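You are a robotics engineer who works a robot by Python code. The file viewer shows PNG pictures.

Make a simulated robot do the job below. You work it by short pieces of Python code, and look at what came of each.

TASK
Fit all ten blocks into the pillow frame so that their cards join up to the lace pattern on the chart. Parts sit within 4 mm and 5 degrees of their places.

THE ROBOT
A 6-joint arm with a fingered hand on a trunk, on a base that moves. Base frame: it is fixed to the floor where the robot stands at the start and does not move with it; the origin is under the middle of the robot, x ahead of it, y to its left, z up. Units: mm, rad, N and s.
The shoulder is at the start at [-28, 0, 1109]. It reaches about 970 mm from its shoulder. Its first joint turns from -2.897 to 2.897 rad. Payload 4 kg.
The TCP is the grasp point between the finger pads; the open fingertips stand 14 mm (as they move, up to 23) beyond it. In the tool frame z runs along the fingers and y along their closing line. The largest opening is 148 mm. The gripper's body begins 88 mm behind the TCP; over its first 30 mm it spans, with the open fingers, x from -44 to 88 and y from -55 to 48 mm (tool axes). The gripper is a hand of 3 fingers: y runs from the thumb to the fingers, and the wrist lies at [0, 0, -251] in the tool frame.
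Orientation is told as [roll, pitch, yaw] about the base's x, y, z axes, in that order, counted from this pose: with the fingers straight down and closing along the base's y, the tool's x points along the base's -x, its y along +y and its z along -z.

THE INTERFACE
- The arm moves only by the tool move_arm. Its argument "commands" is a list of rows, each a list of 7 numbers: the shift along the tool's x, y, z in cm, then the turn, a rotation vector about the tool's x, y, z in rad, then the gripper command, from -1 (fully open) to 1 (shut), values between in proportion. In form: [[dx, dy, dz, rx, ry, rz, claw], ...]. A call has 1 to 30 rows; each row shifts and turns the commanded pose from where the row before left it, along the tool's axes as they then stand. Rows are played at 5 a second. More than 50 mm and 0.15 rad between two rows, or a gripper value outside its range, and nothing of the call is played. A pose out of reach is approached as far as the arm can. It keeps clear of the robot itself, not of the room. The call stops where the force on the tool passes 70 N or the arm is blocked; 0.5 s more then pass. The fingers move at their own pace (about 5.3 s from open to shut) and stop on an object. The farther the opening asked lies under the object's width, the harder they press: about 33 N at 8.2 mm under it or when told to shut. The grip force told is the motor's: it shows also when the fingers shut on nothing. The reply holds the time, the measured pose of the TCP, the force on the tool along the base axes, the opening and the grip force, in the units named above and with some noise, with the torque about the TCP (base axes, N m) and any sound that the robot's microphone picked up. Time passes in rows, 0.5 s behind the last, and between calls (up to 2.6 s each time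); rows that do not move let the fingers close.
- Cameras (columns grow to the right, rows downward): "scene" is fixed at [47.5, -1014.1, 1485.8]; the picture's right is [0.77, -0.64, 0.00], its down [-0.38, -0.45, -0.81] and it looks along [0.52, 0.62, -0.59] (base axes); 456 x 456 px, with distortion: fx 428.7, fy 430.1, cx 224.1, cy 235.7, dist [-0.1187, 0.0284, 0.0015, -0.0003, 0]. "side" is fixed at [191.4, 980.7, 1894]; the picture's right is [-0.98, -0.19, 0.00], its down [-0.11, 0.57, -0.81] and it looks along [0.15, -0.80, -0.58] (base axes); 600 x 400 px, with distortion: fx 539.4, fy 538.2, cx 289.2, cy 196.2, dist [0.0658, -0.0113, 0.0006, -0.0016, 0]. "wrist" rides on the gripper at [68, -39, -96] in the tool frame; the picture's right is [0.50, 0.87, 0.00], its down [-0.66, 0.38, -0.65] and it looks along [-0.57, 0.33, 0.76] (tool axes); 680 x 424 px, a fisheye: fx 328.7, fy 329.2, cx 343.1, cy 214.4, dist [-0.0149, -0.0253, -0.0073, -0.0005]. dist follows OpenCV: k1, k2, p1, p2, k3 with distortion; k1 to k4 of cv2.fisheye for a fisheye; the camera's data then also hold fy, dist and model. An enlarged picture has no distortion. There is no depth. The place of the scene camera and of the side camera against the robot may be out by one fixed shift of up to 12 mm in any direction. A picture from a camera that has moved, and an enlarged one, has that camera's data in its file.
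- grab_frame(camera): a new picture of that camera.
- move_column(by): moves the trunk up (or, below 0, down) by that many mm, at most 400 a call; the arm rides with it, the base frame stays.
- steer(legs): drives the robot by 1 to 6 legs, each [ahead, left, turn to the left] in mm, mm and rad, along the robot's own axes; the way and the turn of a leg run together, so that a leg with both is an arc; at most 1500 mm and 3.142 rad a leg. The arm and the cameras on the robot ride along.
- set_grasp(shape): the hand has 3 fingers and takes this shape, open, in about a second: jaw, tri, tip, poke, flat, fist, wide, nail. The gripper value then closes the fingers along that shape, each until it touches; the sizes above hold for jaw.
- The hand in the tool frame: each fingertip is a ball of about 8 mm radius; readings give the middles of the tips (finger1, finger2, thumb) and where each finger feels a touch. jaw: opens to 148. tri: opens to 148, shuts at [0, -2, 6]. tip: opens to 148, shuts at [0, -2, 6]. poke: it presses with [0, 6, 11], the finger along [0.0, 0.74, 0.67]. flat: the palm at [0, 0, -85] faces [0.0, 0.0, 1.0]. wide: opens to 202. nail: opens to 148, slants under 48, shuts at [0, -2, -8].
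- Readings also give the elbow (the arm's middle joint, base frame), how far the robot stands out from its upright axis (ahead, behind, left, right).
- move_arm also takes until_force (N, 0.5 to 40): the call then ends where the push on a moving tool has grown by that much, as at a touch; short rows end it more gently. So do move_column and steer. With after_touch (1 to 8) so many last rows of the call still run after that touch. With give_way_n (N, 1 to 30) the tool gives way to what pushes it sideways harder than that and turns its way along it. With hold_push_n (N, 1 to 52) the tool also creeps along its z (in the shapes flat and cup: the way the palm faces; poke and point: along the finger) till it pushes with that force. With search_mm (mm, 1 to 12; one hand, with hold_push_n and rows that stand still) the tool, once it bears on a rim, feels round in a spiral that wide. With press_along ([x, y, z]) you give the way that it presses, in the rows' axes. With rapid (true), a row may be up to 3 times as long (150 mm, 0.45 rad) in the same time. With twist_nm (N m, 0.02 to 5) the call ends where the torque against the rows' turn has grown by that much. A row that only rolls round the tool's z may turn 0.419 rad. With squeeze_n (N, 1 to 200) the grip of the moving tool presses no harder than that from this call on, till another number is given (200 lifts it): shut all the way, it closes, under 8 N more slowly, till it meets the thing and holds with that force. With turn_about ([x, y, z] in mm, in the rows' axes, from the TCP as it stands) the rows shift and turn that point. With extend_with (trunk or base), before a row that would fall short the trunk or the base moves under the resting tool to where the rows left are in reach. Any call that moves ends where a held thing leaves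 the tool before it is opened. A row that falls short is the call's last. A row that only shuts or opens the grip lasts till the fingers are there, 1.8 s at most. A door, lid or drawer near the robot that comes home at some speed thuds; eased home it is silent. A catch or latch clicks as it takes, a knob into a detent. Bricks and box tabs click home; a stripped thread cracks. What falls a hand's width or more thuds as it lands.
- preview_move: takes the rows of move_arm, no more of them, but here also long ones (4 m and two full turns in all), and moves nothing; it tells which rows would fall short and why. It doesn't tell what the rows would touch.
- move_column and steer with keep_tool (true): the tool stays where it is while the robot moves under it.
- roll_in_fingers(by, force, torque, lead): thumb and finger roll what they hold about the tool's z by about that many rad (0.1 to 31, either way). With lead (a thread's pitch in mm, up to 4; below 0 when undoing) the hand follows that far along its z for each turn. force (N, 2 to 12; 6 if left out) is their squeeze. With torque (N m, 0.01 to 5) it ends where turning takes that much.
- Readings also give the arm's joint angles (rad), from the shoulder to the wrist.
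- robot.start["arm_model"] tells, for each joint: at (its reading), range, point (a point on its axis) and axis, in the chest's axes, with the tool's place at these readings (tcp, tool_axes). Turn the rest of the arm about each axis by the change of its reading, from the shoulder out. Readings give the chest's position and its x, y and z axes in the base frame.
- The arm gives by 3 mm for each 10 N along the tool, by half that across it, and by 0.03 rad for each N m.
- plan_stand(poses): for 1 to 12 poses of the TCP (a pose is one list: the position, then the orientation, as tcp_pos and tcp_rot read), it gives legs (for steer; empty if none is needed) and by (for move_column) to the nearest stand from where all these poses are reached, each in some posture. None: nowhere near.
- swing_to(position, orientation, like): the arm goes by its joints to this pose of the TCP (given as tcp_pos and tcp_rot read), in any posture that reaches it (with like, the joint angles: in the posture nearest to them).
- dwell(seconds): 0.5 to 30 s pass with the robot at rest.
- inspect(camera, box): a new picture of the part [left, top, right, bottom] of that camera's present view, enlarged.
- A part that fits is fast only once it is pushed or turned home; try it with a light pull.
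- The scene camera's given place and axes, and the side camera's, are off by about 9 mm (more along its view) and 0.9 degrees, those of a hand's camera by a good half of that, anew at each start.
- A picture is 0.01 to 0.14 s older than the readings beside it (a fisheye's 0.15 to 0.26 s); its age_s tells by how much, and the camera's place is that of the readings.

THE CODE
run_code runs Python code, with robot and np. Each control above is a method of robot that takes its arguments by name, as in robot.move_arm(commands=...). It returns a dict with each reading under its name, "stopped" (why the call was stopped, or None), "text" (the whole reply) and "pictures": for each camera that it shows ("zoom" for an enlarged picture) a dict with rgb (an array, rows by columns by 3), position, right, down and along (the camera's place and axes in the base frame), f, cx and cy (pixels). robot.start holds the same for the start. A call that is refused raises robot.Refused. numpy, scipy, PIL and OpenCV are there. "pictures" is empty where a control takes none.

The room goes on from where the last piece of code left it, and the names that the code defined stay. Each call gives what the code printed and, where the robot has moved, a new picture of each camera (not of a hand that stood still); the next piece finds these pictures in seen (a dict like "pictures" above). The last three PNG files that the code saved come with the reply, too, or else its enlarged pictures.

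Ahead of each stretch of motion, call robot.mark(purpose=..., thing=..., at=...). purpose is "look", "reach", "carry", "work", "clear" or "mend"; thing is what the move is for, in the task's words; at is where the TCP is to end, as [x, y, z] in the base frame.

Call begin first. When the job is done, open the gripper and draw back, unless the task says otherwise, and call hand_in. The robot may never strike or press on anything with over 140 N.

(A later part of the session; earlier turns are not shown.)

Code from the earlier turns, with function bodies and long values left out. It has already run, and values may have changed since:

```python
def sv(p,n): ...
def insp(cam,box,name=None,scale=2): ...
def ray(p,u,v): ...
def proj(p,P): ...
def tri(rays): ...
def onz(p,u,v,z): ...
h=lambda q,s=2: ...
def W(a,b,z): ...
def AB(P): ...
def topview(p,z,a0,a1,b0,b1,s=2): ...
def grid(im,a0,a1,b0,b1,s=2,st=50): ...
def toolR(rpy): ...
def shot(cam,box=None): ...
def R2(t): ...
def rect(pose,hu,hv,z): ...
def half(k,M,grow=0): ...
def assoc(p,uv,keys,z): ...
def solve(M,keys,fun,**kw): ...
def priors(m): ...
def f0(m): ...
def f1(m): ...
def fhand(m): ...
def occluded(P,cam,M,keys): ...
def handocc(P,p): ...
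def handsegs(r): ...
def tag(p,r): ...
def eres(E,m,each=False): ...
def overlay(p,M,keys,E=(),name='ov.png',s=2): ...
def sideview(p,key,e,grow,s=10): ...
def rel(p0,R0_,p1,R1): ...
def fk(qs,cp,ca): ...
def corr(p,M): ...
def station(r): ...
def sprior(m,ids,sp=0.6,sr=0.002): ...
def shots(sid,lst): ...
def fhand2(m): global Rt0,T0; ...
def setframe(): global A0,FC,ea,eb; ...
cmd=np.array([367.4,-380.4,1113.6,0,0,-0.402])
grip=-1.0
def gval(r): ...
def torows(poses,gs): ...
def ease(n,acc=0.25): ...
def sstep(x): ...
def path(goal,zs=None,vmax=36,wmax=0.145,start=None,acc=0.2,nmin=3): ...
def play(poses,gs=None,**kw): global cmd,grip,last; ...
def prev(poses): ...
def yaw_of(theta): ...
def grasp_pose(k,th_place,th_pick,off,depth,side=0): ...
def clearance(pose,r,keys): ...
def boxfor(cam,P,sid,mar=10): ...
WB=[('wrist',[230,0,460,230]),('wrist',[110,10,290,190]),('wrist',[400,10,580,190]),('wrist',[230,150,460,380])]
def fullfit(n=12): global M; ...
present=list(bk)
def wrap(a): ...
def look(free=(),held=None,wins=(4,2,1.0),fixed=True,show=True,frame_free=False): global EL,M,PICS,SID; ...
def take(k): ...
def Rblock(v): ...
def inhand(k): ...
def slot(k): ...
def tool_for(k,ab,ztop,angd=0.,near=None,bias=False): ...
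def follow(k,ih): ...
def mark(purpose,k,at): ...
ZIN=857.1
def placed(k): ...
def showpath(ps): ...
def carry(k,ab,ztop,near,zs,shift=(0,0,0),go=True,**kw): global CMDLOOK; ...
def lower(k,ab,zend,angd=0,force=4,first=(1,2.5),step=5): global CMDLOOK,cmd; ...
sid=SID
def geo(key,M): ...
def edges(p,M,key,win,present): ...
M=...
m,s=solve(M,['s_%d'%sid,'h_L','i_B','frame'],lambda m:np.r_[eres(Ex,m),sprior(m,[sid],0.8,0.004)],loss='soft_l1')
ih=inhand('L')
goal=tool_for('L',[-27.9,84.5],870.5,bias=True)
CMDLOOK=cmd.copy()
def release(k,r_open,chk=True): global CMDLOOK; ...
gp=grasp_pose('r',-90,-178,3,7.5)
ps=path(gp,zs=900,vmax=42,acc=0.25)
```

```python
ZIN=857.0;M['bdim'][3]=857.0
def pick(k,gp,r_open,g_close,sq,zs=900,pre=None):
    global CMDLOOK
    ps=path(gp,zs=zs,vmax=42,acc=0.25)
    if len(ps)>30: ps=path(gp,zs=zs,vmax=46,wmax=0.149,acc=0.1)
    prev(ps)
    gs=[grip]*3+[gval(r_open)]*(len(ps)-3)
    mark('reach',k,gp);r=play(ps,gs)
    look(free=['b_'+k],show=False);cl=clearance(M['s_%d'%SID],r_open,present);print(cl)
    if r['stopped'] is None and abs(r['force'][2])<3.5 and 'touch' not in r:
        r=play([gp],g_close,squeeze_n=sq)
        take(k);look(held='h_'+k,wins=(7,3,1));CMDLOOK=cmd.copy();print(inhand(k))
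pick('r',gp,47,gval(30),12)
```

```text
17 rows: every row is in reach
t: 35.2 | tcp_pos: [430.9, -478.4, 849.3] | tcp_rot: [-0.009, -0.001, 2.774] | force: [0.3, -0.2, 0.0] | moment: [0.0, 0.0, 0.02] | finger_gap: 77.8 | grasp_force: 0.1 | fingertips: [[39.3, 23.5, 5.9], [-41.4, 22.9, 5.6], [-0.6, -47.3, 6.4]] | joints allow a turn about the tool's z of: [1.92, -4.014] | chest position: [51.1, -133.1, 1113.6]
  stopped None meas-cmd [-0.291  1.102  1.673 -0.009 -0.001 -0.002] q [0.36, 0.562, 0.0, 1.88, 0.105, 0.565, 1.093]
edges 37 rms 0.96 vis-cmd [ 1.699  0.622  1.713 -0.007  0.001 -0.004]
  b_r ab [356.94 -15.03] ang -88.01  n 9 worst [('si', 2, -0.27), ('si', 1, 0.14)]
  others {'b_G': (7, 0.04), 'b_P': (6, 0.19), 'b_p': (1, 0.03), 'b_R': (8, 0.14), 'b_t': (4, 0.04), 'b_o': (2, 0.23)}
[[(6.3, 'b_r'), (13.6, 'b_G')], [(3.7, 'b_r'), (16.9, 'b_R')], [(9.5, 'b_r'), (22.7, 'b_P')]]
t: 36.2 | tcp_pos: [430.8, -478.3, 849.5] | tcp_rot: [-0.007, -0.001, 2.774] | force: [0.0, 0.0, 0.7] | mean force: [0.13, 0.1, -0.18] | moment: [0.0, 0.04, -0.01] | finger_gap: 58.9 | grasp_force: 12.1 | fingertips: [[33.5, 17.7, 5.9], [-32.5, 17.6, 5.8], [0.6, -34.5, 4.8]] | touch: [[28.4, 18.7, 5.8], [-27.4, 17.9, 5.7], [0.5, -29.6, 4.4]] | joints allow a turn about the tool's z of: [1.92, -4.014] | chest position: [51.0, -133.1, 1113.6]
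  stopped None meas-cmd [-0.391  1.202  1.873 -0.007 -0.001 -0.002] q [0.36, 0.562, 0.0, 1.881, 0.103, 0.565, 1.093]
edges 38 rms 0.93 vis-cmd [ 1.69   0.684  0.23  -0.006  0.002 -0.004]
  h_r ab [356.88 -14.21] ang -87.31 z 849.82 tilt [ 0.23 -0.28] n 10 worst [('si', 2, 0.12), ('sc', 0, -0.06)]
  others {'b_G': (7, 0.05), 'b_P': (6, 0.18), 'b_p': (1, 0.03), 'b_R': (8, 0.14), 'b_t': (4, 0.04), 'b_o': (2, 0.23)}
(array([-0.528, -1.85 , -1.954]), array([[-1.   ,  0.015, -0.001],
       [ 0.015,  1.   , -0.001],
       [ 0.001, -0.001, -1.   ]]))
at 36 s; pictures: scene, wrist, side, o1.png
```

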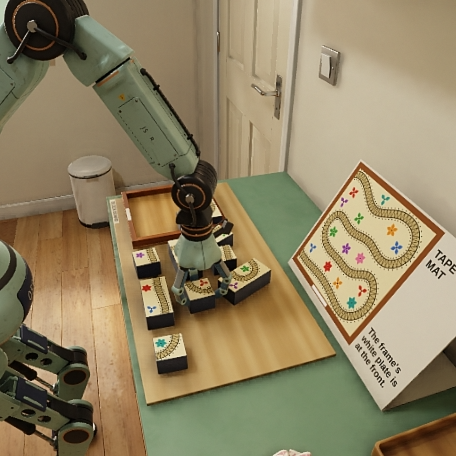

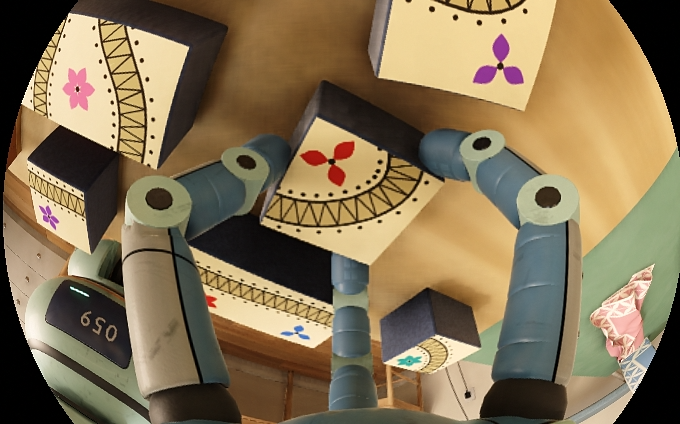

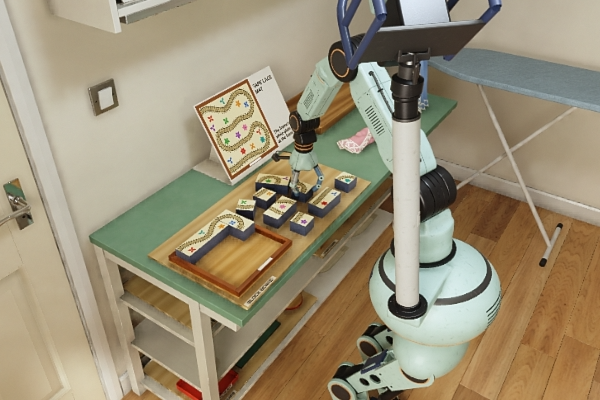

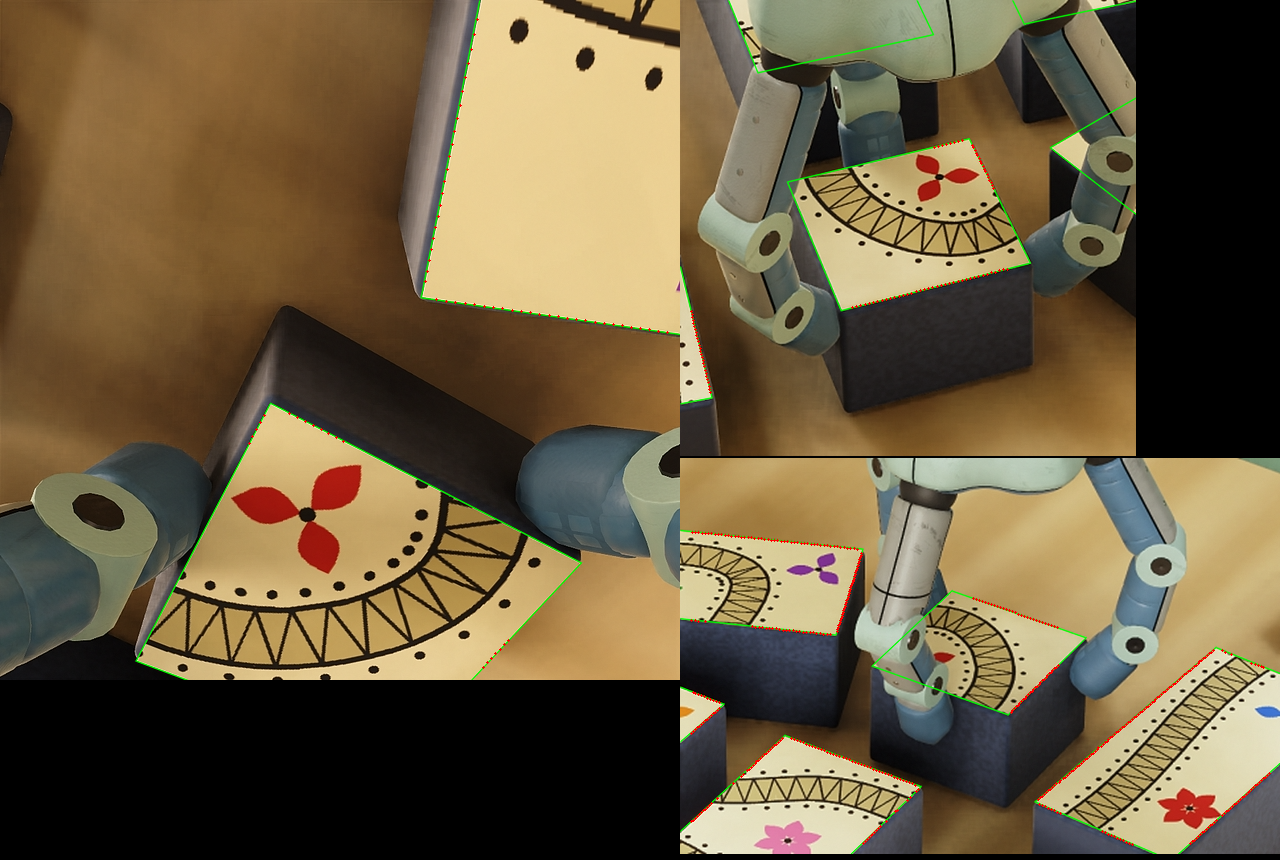

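```python
WB[0]=('wrist',[225,50,465,290]);WB[3]=('wrist',[250,0,440,120])
carry('r',slot('r')+[-1.5,-4.5],881,-90,922,vmax=40)
```

```text
18 rows: every row is in reach
[[ 360.  360.  360.  357.  331.  304.  278.  251.  225.  198.  172.  146.  119.   93.   83.   83.   83.   83.]
 [ -15.  -15.  -15.  -15.  -17.  -18.  -20.  -21.  -23.  -24.  -26.  -27.  -29.  -30.  -31.  -31.  -31.  -31.]
 [ 853.  869.  892.  917.  922.  922.  922.  922.  922.  922.  922.  922.  922.  921.  901.  885.  879.  879.]
 [-178. -178. -178. -177. -169. -160. -152. -144. -135. -127. -119. -111. -102.  -94.  -91.  -91.  -91.  -91.]]
t: 40.0 | tcp_pos: [524.6, -216.9, 878.7] | tcp_rot: [0.004, -0.001, -1.991] | force: [-0.4, -0.1, -1.3] | moment: [-0.04, 0.01, 0.02] | finger_gap: 59.3 | grasp_force: 12.4 | fingertips: [[32.6, 18.5, 5.1], [-33.4, 18.6, 5.8], [0.6, -34.5, 4.8]] | touch: [[28.1, 19.2, 5.6], [-28.3, 19.2, 4.7], [0.0, -28.8, 4.8]] | joints allow a turn about the tool's z of: [2.618, -3.316] | chest position: [51.1, -133.1, 1113.6]
  stopped None meas-cmd [-0.042  1.245 -0.344  0.005  0.    -0.004] q [-0.248, 0.436, 0.0, 2.002, -0.07, 0.56, 0.323]
edges 39 rms 0.85 vis-cmd [ 0.726  1.67  -0.008  0.001 -0.002 -0.006]
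  h_r ab [ 82.25 -31.2 ] ang -0.43 z 880.55 tilt [-0.53 -0.71] n 11 worst [('si', 1, -0.46), ('wr', 1, 0.38)]
  others {'b_P': (4, 0.01), 'i_B': (4, 0.09), 'ff': (5, 0.21), 'fo': (5, 0.25), 'fi': (4, 0.2), 'i_L': (5, 0.05), 'b_g': (1, 0.17)}
(array([-1.186, -0.252, -1.51 ]), array([[-1.   ,  0.014,  0.001],
       [ 0.014,  1.   , -0.014],
       [-0.001, -0.014, -1.   ]])) [ 84.89  -28.297]
at 40 s; pictures: scene, wrist, side, o1.png
```

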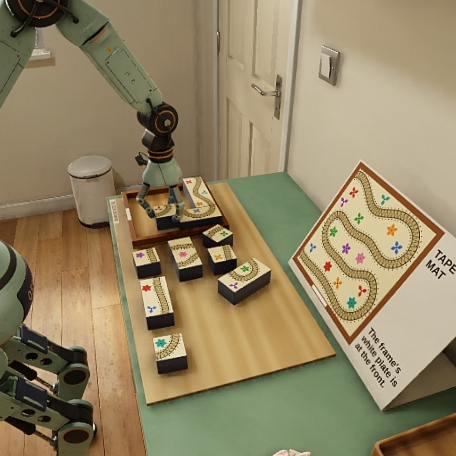

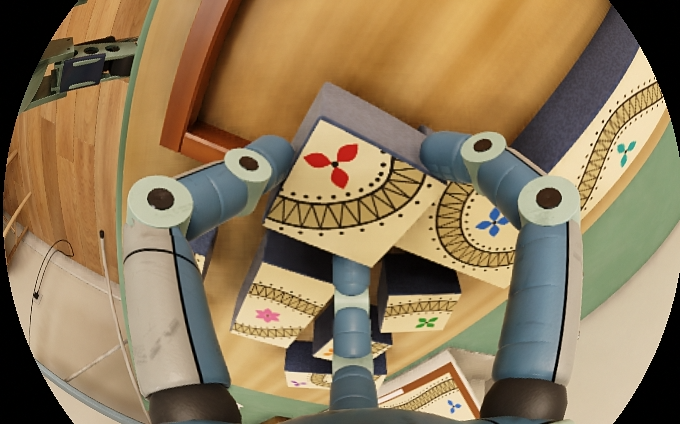

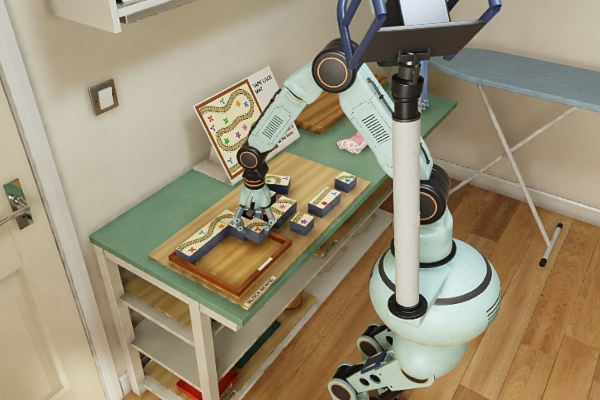

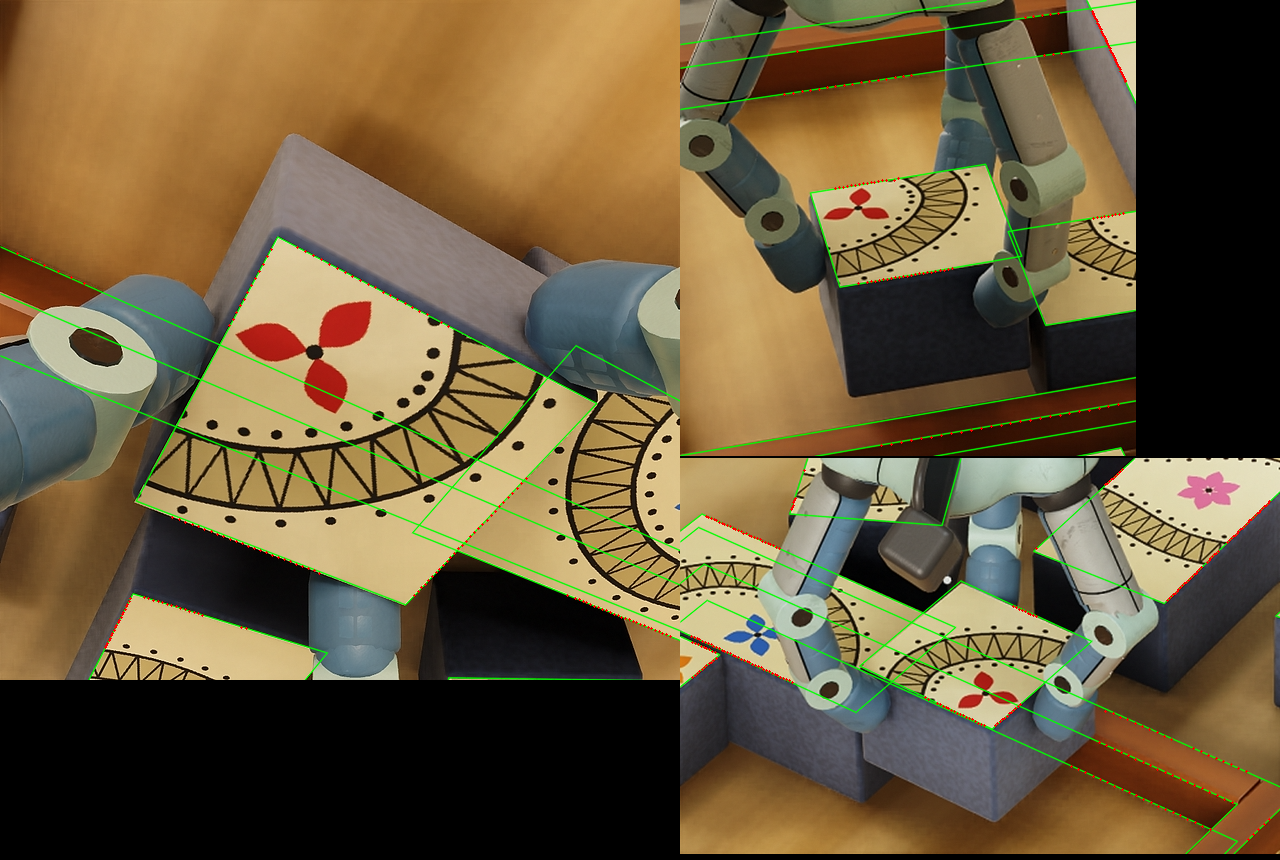

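```python
def seat(k,way,force=5,angd=0,free=()):
    global CMDLOOK,cmd
    ih=inhand(k);dz=M['s_%d'%SID][2]-CMDLOOK[2]
    ps=[tool_for(k,w[:2],w[2],angd,bias=True) for w in way];c0=cmd.copy()
    r=play(ps,grip,until_force=force)
    if r['stopped']:
        import re
        i=int(re.search(r'row (\d+)',r['stopped']).group(1))-1;a=ps[i-1] if i>0 else c0;b=ps[i];d=(b-a)[:3]
        t=np.clip((np.array(r['tcp_pos'])-a[:3])@d/(d@d+1e-9),-1.5,1);cmd=a+(b-a)*t;print('cmd reset, t',t)
    follow(k,ih);look(free=free,held='h_'+k);CMDLOOK=cmd.copy();print(inhand(k)[0],slot(k))
    return r
way=[(82.6,-30.8,z) for z in (876,871,866,862,859)]+[(84,-28.8,858),(85.3,-27.2,857.6),(85.6,-26.7,856.8)]
r=seat('r',way,free=['i_B'])
```

```text
t: 41.9 | tcp_pos: [527.2, -222.1, 855.7] | tcp_rot: [-0.013, 0.002, -1.977] | force: [-0.5, 0.6, 0.9] | moment: [0.0, 0.0, -0.04] | finger_gap: 58.7 | grasp_force: 12.4 | fingertips: [[33.7, 19.7, 5.3], [-33.4, 18.6, 5.8], [0.0, -33.9, 5.4]] | touch: [[28.2, 20.0, 4.9], [-27.9, 18.9, 6.4], [0.3, -29.0, 5.7]] | joints allow a turn about the tool's z of: [2.618, -3.316] | chest position: [51.0, -132.8, 1113.6]
  stopped None meas-cmd [-0.252  0.869  0.404  0.003 -0.     0.003] q [-0.232, 0.496, 0.0, 1.981, -0.054, 0.534, 0.279]
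edges 56 rms 0.56 vis-cmd [-0.252  1.81   0.005  0.002  0.002  0.004]
  i_B ab [85.25 56.98] ang 0.08  n 7 worst [('sc', 3, 0.21), ('sc', 2, 0.14)]
  h_r ab [ 85.46 -27.51] ang 0.05 z 857.62 tilt [0.77 0.61] n 11 worst [('sc', 1, -0.04), ('sc', 3, -0.03)]
  others {'b_P': (7, 0.05), 'fo': (5, 0.08), 'fi': (3, 0.08), 'ff': (3, 0.03), 'i_L': (8, 0.17), 'b_g': (6, 0.11), 'b_p': (2, 0.02), 'b_o': (4, 0.04)}
[-0.776 -0.131 -2.323] [ 84.89  -28.297]
at 42 s; pictures: scene, wrist, side, o1.png
```

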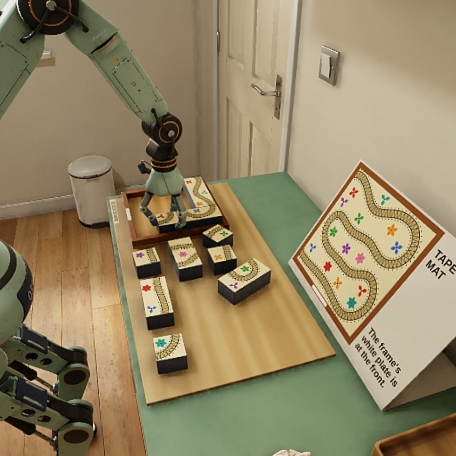

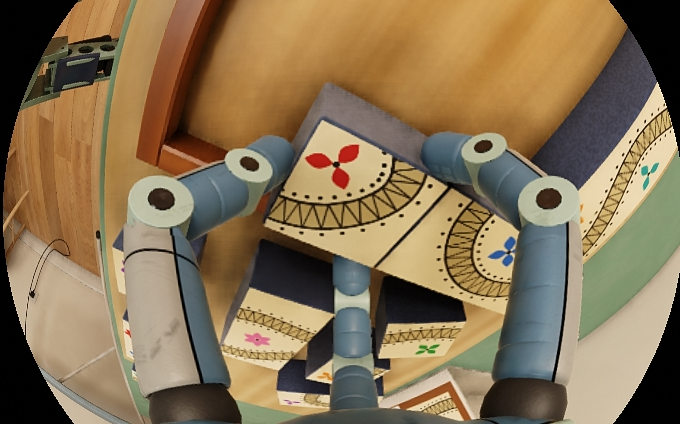

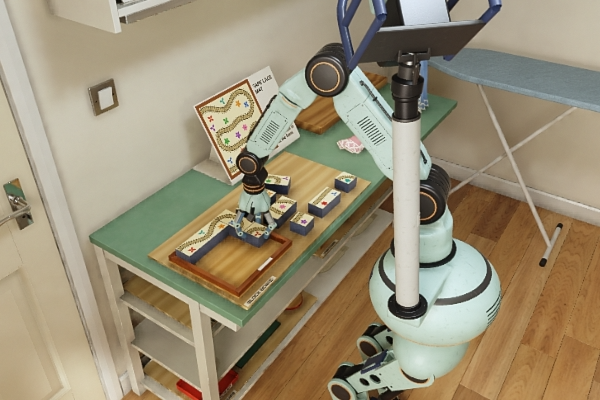

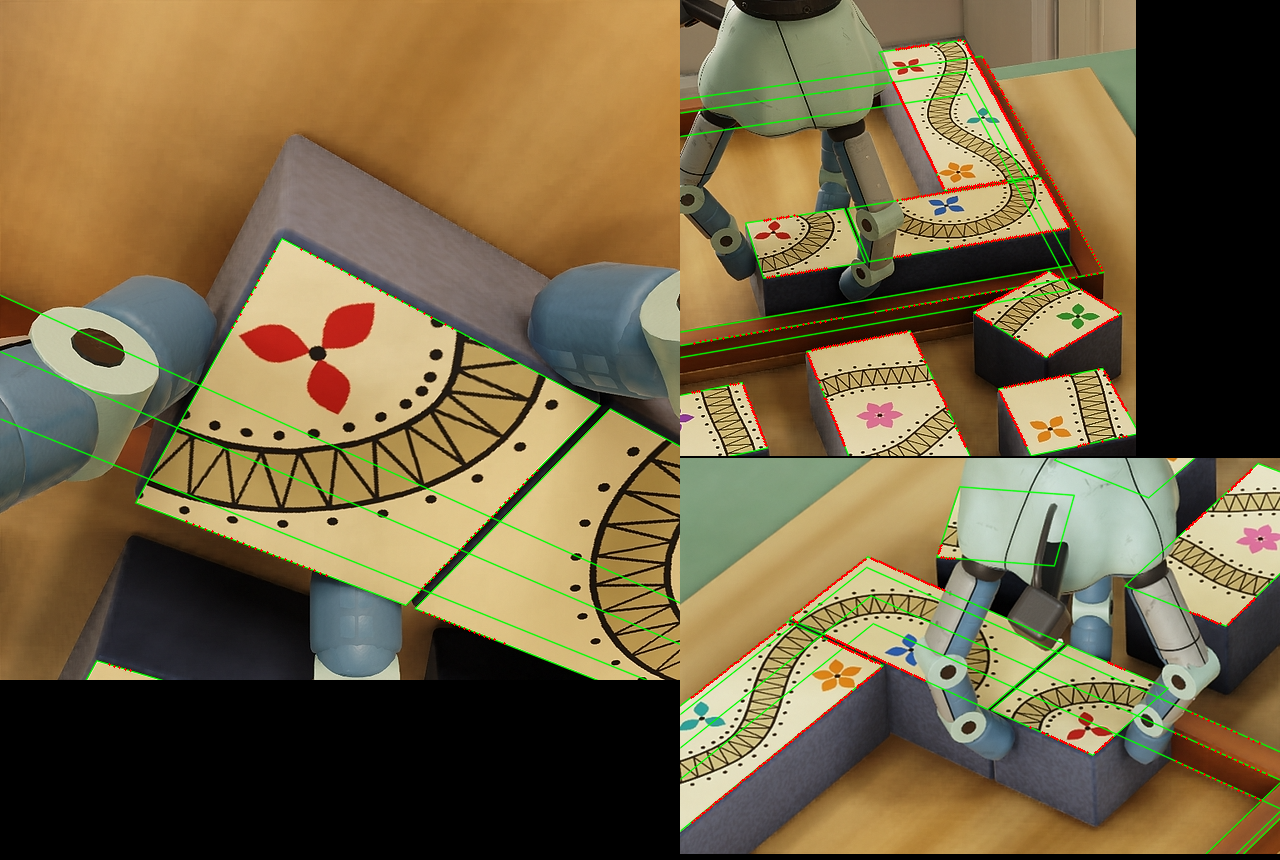

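```python
release('r',47)
look(free=['i_B','i_L','i_r'],wins=(1.5,0.8),show=False)
gp=grasp_pose('t',-90,-3,1.5,7.5);print(gp,clearance(gp,47,present))
```

```text
t: 43.2 | tcp_pos: [527.6, -222.5, 855.7] | tcp_rot: [-0.013, 0.002, -1.977] | force: [0.5, 0.6, 1.0] | mean force: [-0.58, 0.61, -0.04] | moment: [-0.01, -0.02, -0.02] | finger_gap: 78.7 | grasp_force: 0.0 | fingertips: [[40.9, 24.4, 6.0], [-41.4, 24.0, 6.2], [-0.4, -47.6, 5.7]] | joints allow a turn about the tool's z of: [2.618, -3.316] | chest position: [51.0, -133.1, 1113.6]
  stopped None meas-cmd [ 0.148  0.469  0.404  0.003 -0.     0.003] q [-0.232, 0.496, 0.0, 1.981, -0.056, 0.534, 0.281]
edges 41 rms 0.41 vis-cmd [0.626 1.133 0.006 0.002 0.002 0.003]
  h_r ab [ 85.36 -26.99] ang 0.03 z 857.08 tilt [0.09 0.11] n 14 worst [('sc', 1, -0.08), ('sc', 0, -0.05)]
  others {'b_P': (6, 0.05), 'i_B': (6, 0.14), 'fo': (4, 0.14), 'fi': (3, 0.06), 'ff': (3, 0.02), 'i_L': (4, 0.05), 'b_g': (1, 0.01)}
edges 58 rms 0.46 vis-cmd [0.658 1.254 0.017 0.002 0.001 0.003]
  i_B ab [85.21 57.38] ang -0.02  n 8 worst [('sc', 3, 0.27), ('si', 1, 0.22)]
  i_L ab [-27.65  84.55] ang -0.11  n 9 worst [('sc', 3, 0.49), ('sc', 1, -0.33)]
  i_r ab [ 85.29 -26.99] ang 0.06  n 13 worst [('sc', 3, 0.26), ('sc', 1, -0.23)]
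  others {'b_P': (7, 0.03), 'fo': (7, 0.04), 'fi': (3, 0.13), 'ff': (3, 0.02), 'b_g': (6, 0.05), 'b_o': (2, 0.13)}
[ 298.148 -562.609  847.627    0.       0.      -0.453] [[(5.0, 'b_t'), (50.7, 'b_R')], [(5.0, 'b_t'), (54.3, 'b_R')], [(9.8, 'b_t'), (121.4, 'b_R')]]
at 43 s; pictures: scene, wrist, side, o1.png
```

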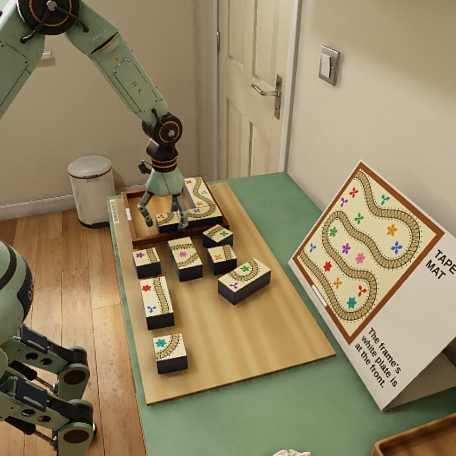

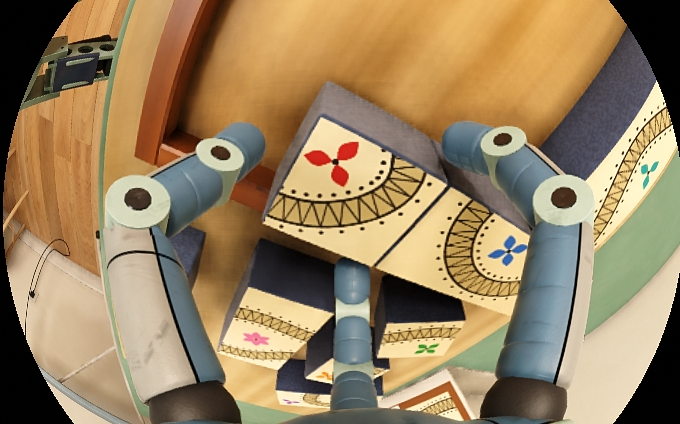

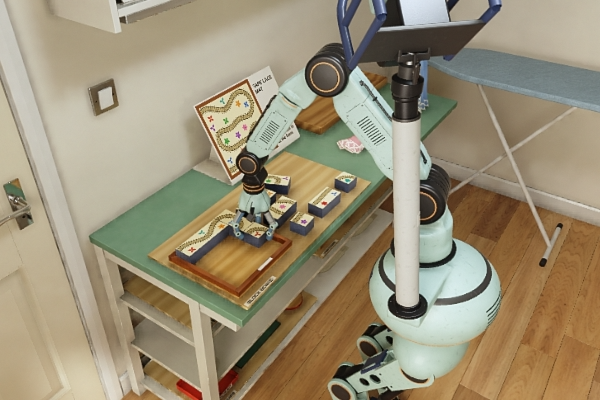

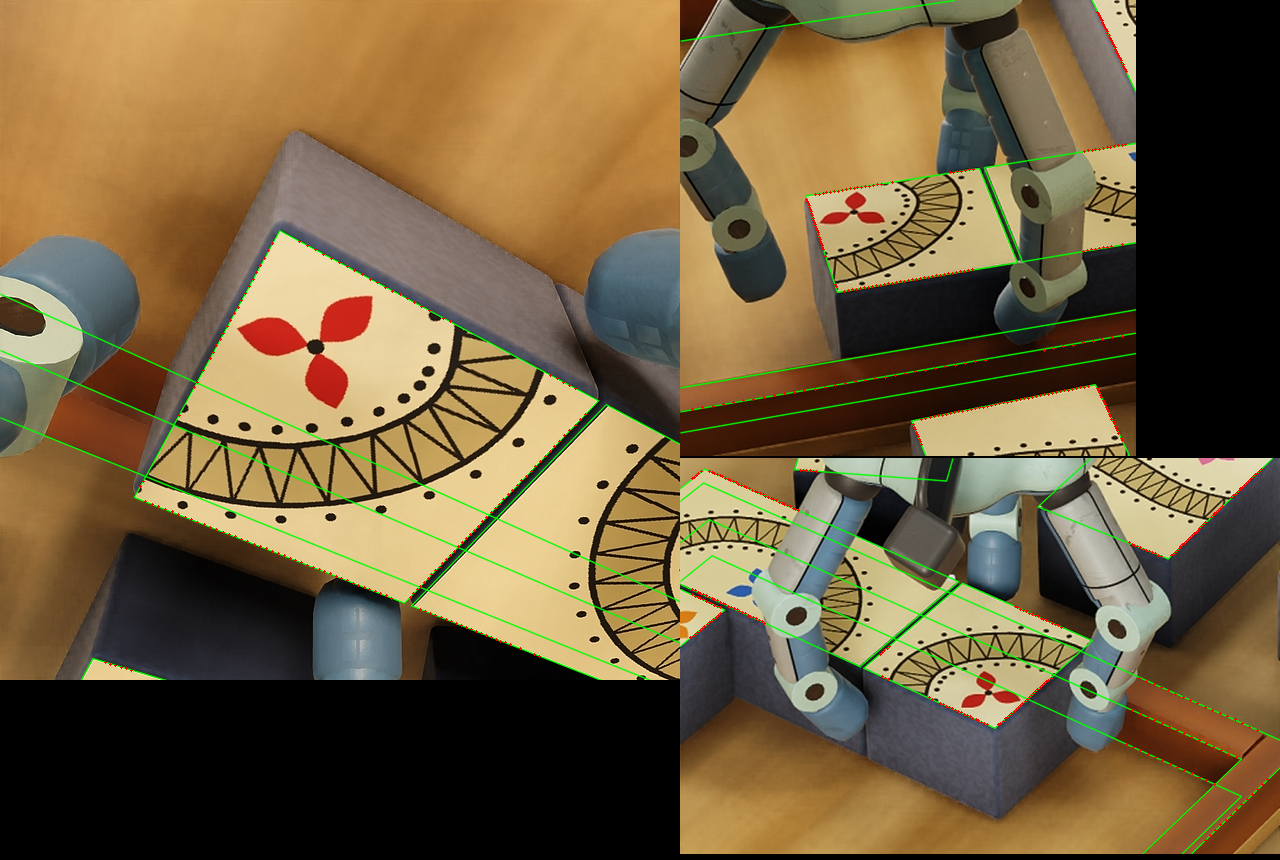

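```python
pick('t',gp,47,gval(29),14)
```

```text
17 rows: every row is in reach
t: 46.9 | tcp_pos: [298.4, -562.8, 848.2] | tcp_rot: [-0.002, 0.003, -0.454] | force: [-1.2, 0.0, 0.6] | moment: [0.06, 0.03, 0.01] | finger_gap: 77.7 | grasp_force: 0.0 | fingertips: [[40.9, 24.4, 6.0], [-41.5, 22.6, 6.1], [-0.4, -47.6, 5.7]] | joints allow a turn about the tool's z of: [5.236, -0.524] | chest position: [51.0, -133.1, 1113.6]
  stopped None meas-cmd [ 0.252 -0.191  0.573 -0.002  0.003 -0.001] q [0.684, 0.564, 0.0, 1.93, 0.175, 0.543, -2.349]
edges 18 rms 1.13 vis-cmd [ 1.184 -1.17   2.281 -0.002  0.004 -0.   ]
  b_t ab [ 489.93 -105.02] ang 87.05  n 15 worst [('si', 0, -0.31), ('si', 2, 0.29)]
  others {'b_R': (3, 0.36)}
[[(3.4, 'b_t'), (51.1, 'b_R')], [(6.6, 'b_t'), (55.4, 'b_R')], [(10.4, 'b_t'), (122.0, 'b_R')]]
t: 48.2 | tcp_pos: [298.3, -562.8, 848.5] | tcp_rot: [-0.002, 0.002, -0.454] | force: [0.1, -0.7, 0.6] | mean force: [-0.12, -0.05, 0.04] | moment: [-0.03, 0.0, -0.04] | finger_gap: 54.1 | grasp_force: 14.1 | fingertips: [[33.6, 17.0, 4.7], [-33.5, 16.8, 4.8], [-0.3, -30.3, 4.4]] | touch: [[27.7, 15.9, 5.4], [-27.7, 16.5, 4.8], [0.6, -24.0, 4.8]] | joints allow a turn about the tool's z of: [5.236, -0.524] | chest position: [51.0, -133.1, 1113.6]
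  stopped None meas-cmd [ 0.152 -0.191  0.873 -0.002  0.002 -0.001] q [0.684, 0.564, 0.0, 1.93, 0.175, 0.541, -2.349]
edges 15 rms 0.94 vis-cmd [ 1.438 -1.1    0.059 -0.004  0.003 -0.001]
  h_t ab [ 484.24 -102.99] ang 85.86 z 850.16 tilt [-2.16  1.45] n 12 worst [('si', 1, -0.1), ('sc', 3, -0.05)]
  others {'b_R': (3, 0.36)}
(array([ 0.061,  4.665, -2.49 ]), array([[-1.   , -0.019, -0.004],
       [-0.019,  0.999,  0.041],
       [ 0.003,  0.041, -0.999]]))
at 48 s; pictures: scene, wrist, side, o1.png
```

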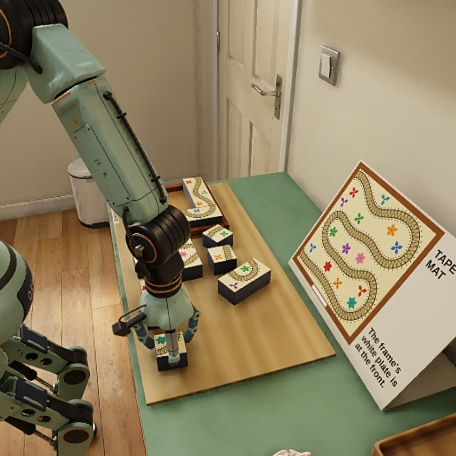

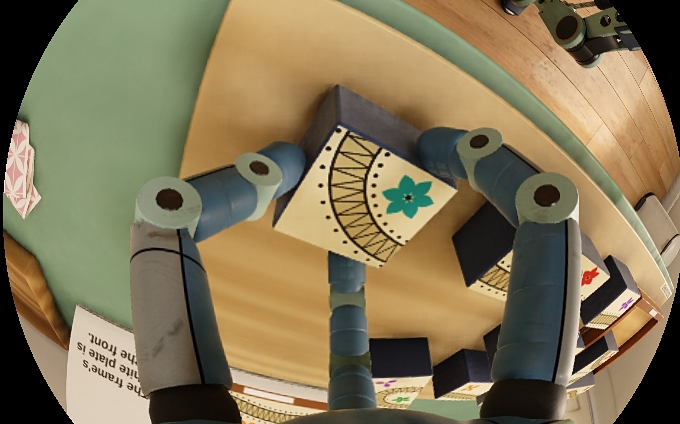

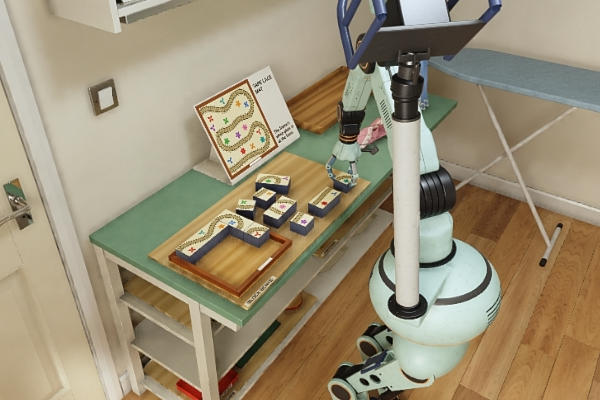

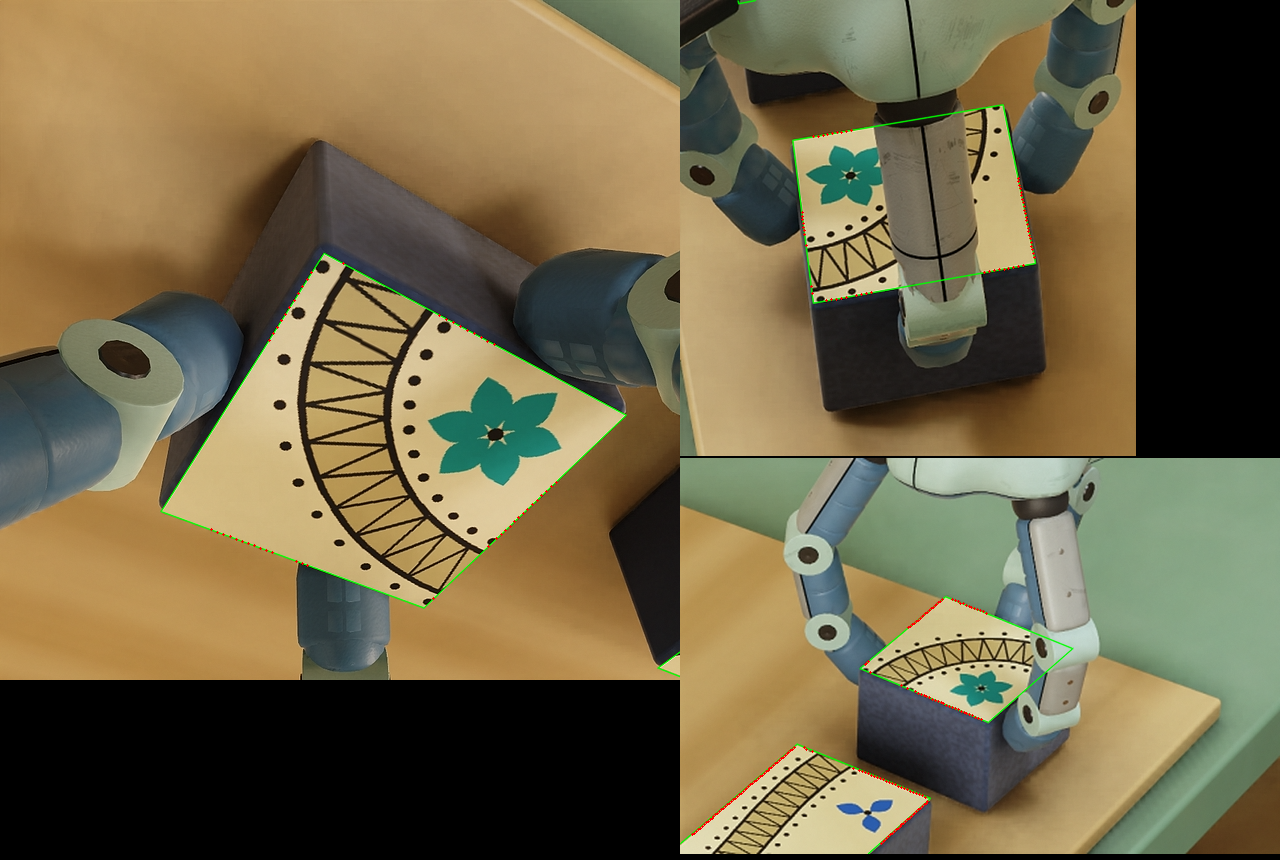

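```python
carry('t',[84,-90],883,-90,924,vmax=40)
```

```text
19 rows: every row is in reach
[[ 488.  488.  488.  488.  460.  423.  386.  349.  312.  275.  238.  201.  164.  127.   91.   84.   84.   84.   84.]
 [-105. -105. -105. -105. -104. -103. -102. -101. -100.  -99.  -98.  -98.  -97.  -96.  -95.  -95.  -95.  -95.  -95.]
 [ 853.  867.  888.  912.  924.  924.  924.  924.  924.  924.  924.  924.  924.  924.  920.  900.  885.  880.  880.]
 [  -3.   -3.   -3.   -3.   -9.  -17.  -25.  -33.  -41.  -48.  -56.  -64.  -72.  -80.  -88.  -89.  -89.  -89.  -89.]]
t: 52.2 | tcp_pos: [465.6, -193.9, 880.7] | tcp_rot: [0.037, -0.002, -1.948] | force: [0.9, 0.8, 0.3] | moment: [0.0, 0.0, 0.02] | finger_gap: 53.8 | grasp_force: 14.6 | fingertips: [[32.8, 18.9, 5.1], [-33.1, 17.6, 5.7], [0.2, -28.8, 5.0]] | touch: [[27.8, 18.4, 6.1], [-28.3, 17.5, 5.7], [0.6, -22.7, 5.1]] | joints allow a turn about the tool's z of: [2.618, -3.316] | chest position: [51.1, -133.1, 1113.6]
  stopped None meas-cmd [ 0.016  0.566  0.381 -0.004  0.002  0.005] q [-0.29, 0.318, 0.0, 2.244, -0.136, 0.405, 0.386]
edges 37 rms 0.81 vis-cmd [ 0.306  0.795  0.363 -0.003  0.001  0.002]
  h_t ab [ 83.16 -88.1 ] ang 0.17 z 883.21 tilt [-0.21  0.18] n 10 worst [('sc', 1, 0.06), ('sc', 3, 0.06)]
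  others {'b_p': (4, 0.03), 'i_B': (5, 0.12), 'i_r': (5, 0.09), 'fo': (5, 0.21), 'fi': (5, 0.91), 'i_L': (1, 0.01), 'ff': (1, 0.12), 'b_g': (1, 0.03)}
(array([ 0.001,  6.578, -2.276]), array([[-1.   , -0.018,  0.002],
       [-0.018,  0.999,  0.04 ],
       [-0.003,  0.04 , -0.999]])) [ 84.89 -84.89]
at 52 s; pictures: scene, wrist, side, o1.png
```

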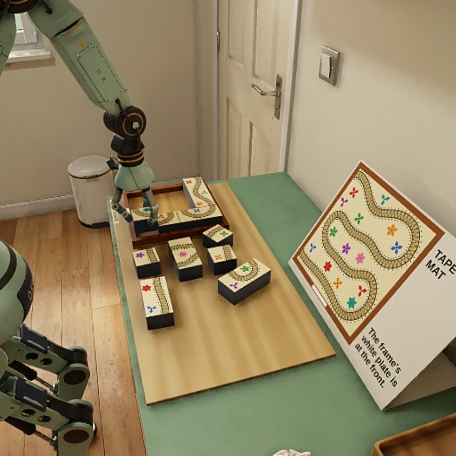

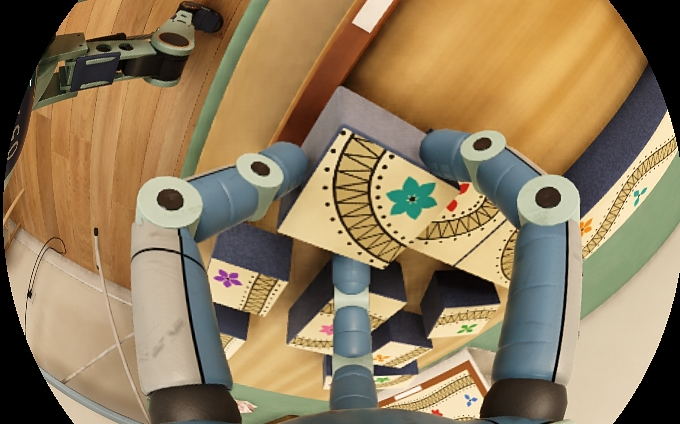

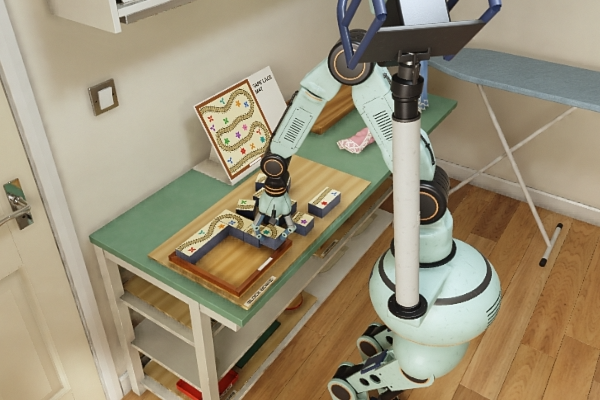

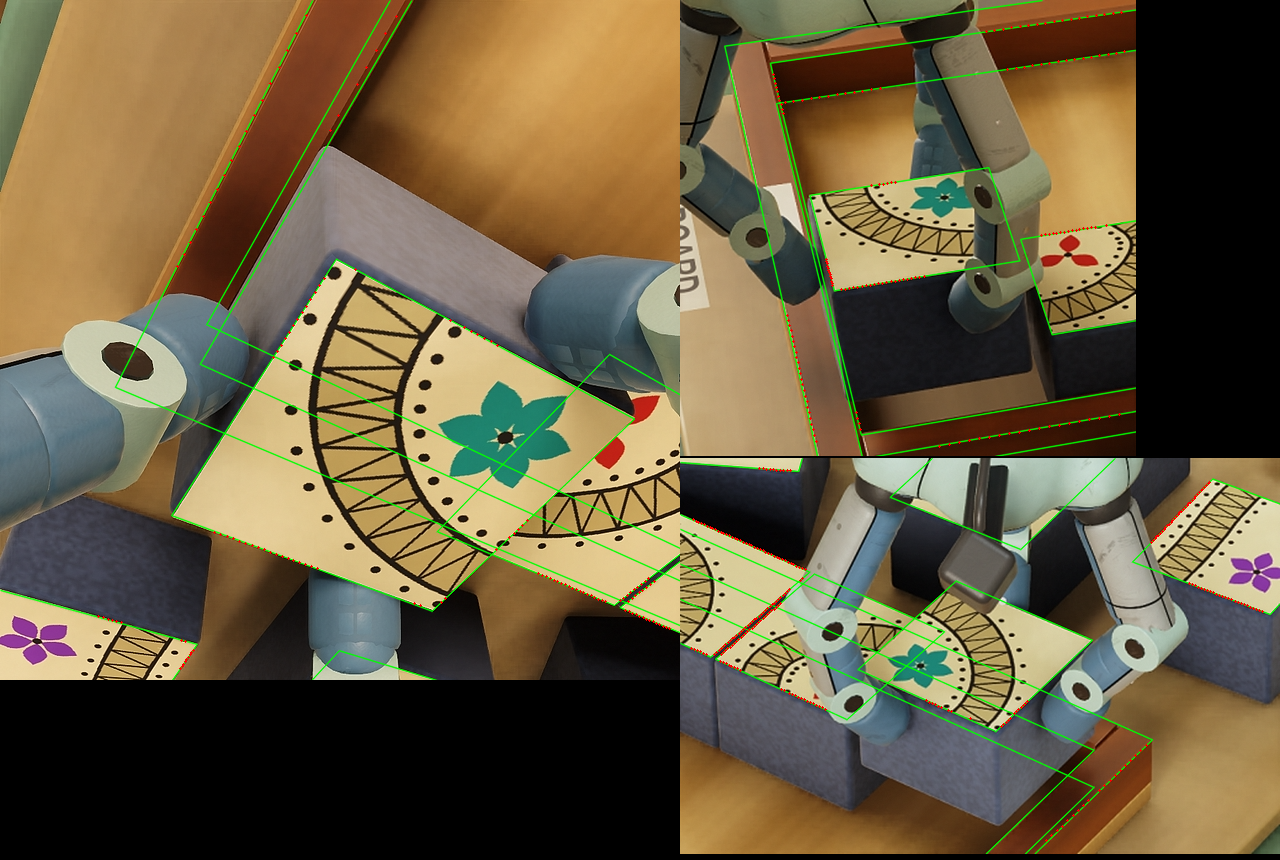

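```python
way=[(83.2,-84.5,882),(83.2,-83.5,879)]+[(83.2,-83.5,z) for z in (875,870.5,866,862)]+[(83.8,-83.8,859),(85.2,-84.2,858),(85.7,-84.3,856.8)]
r=seat('t',way)
```

```text
t: 54.3 | tcp_pos: [468.6, -197.6, 854.5] | tcp_rot: [0.04, 0.0, -1.956] | force: [0.4, 0.2, 1.9] | moment: [0.05, -0.04, 0.01] | finger_gap: 53.7 | grasp_force: 14.0 | fingertips: [[32.8, 18.9, 5.1], [-32.8, 18.1, 5.5], [0.2, -28.8, 5.0]] | touch: [[27.8, 19.3, 6.3], [-27.9, 17.7, 4.8], [0.0, -21.7, 4.9]] | joints allow a turn about the tool's z of: [2.618, -3.316] | chest position: [51.0, -133.1, 1113.7]
  stopped None meas-cmd [ 0.492  0.659  0.602 -0.003 -0.001 -0.   ] q [-0.278, 0.389, 0.0, 2.236, -0.154, 0.339, 0.401]
edges 27 rms 0.91 vis-cmd [ 0.882  1.271  1.105  0.004 -0.    -0.012]
  h_t ab [ 85.05 -84.  ] ang -0.45 z 857.41 tilt [-0.54 -0.74] n 10 worst [('si', 0, 0.23), ('wr', 0, -0.05)]
  others {'fo': (5, 0.29), 'fi': (3, 0.6), 'b_P': (1, 0.02), 'i_r': (3, 0.11), 'b_p': (2, 0.01), 'i_B': (3, 0.2)}
[ 0.072  6.539 -2.102] [ 84.89 -84.89]
at 54 s; pictures: scene, wrist, side, o1.png
```

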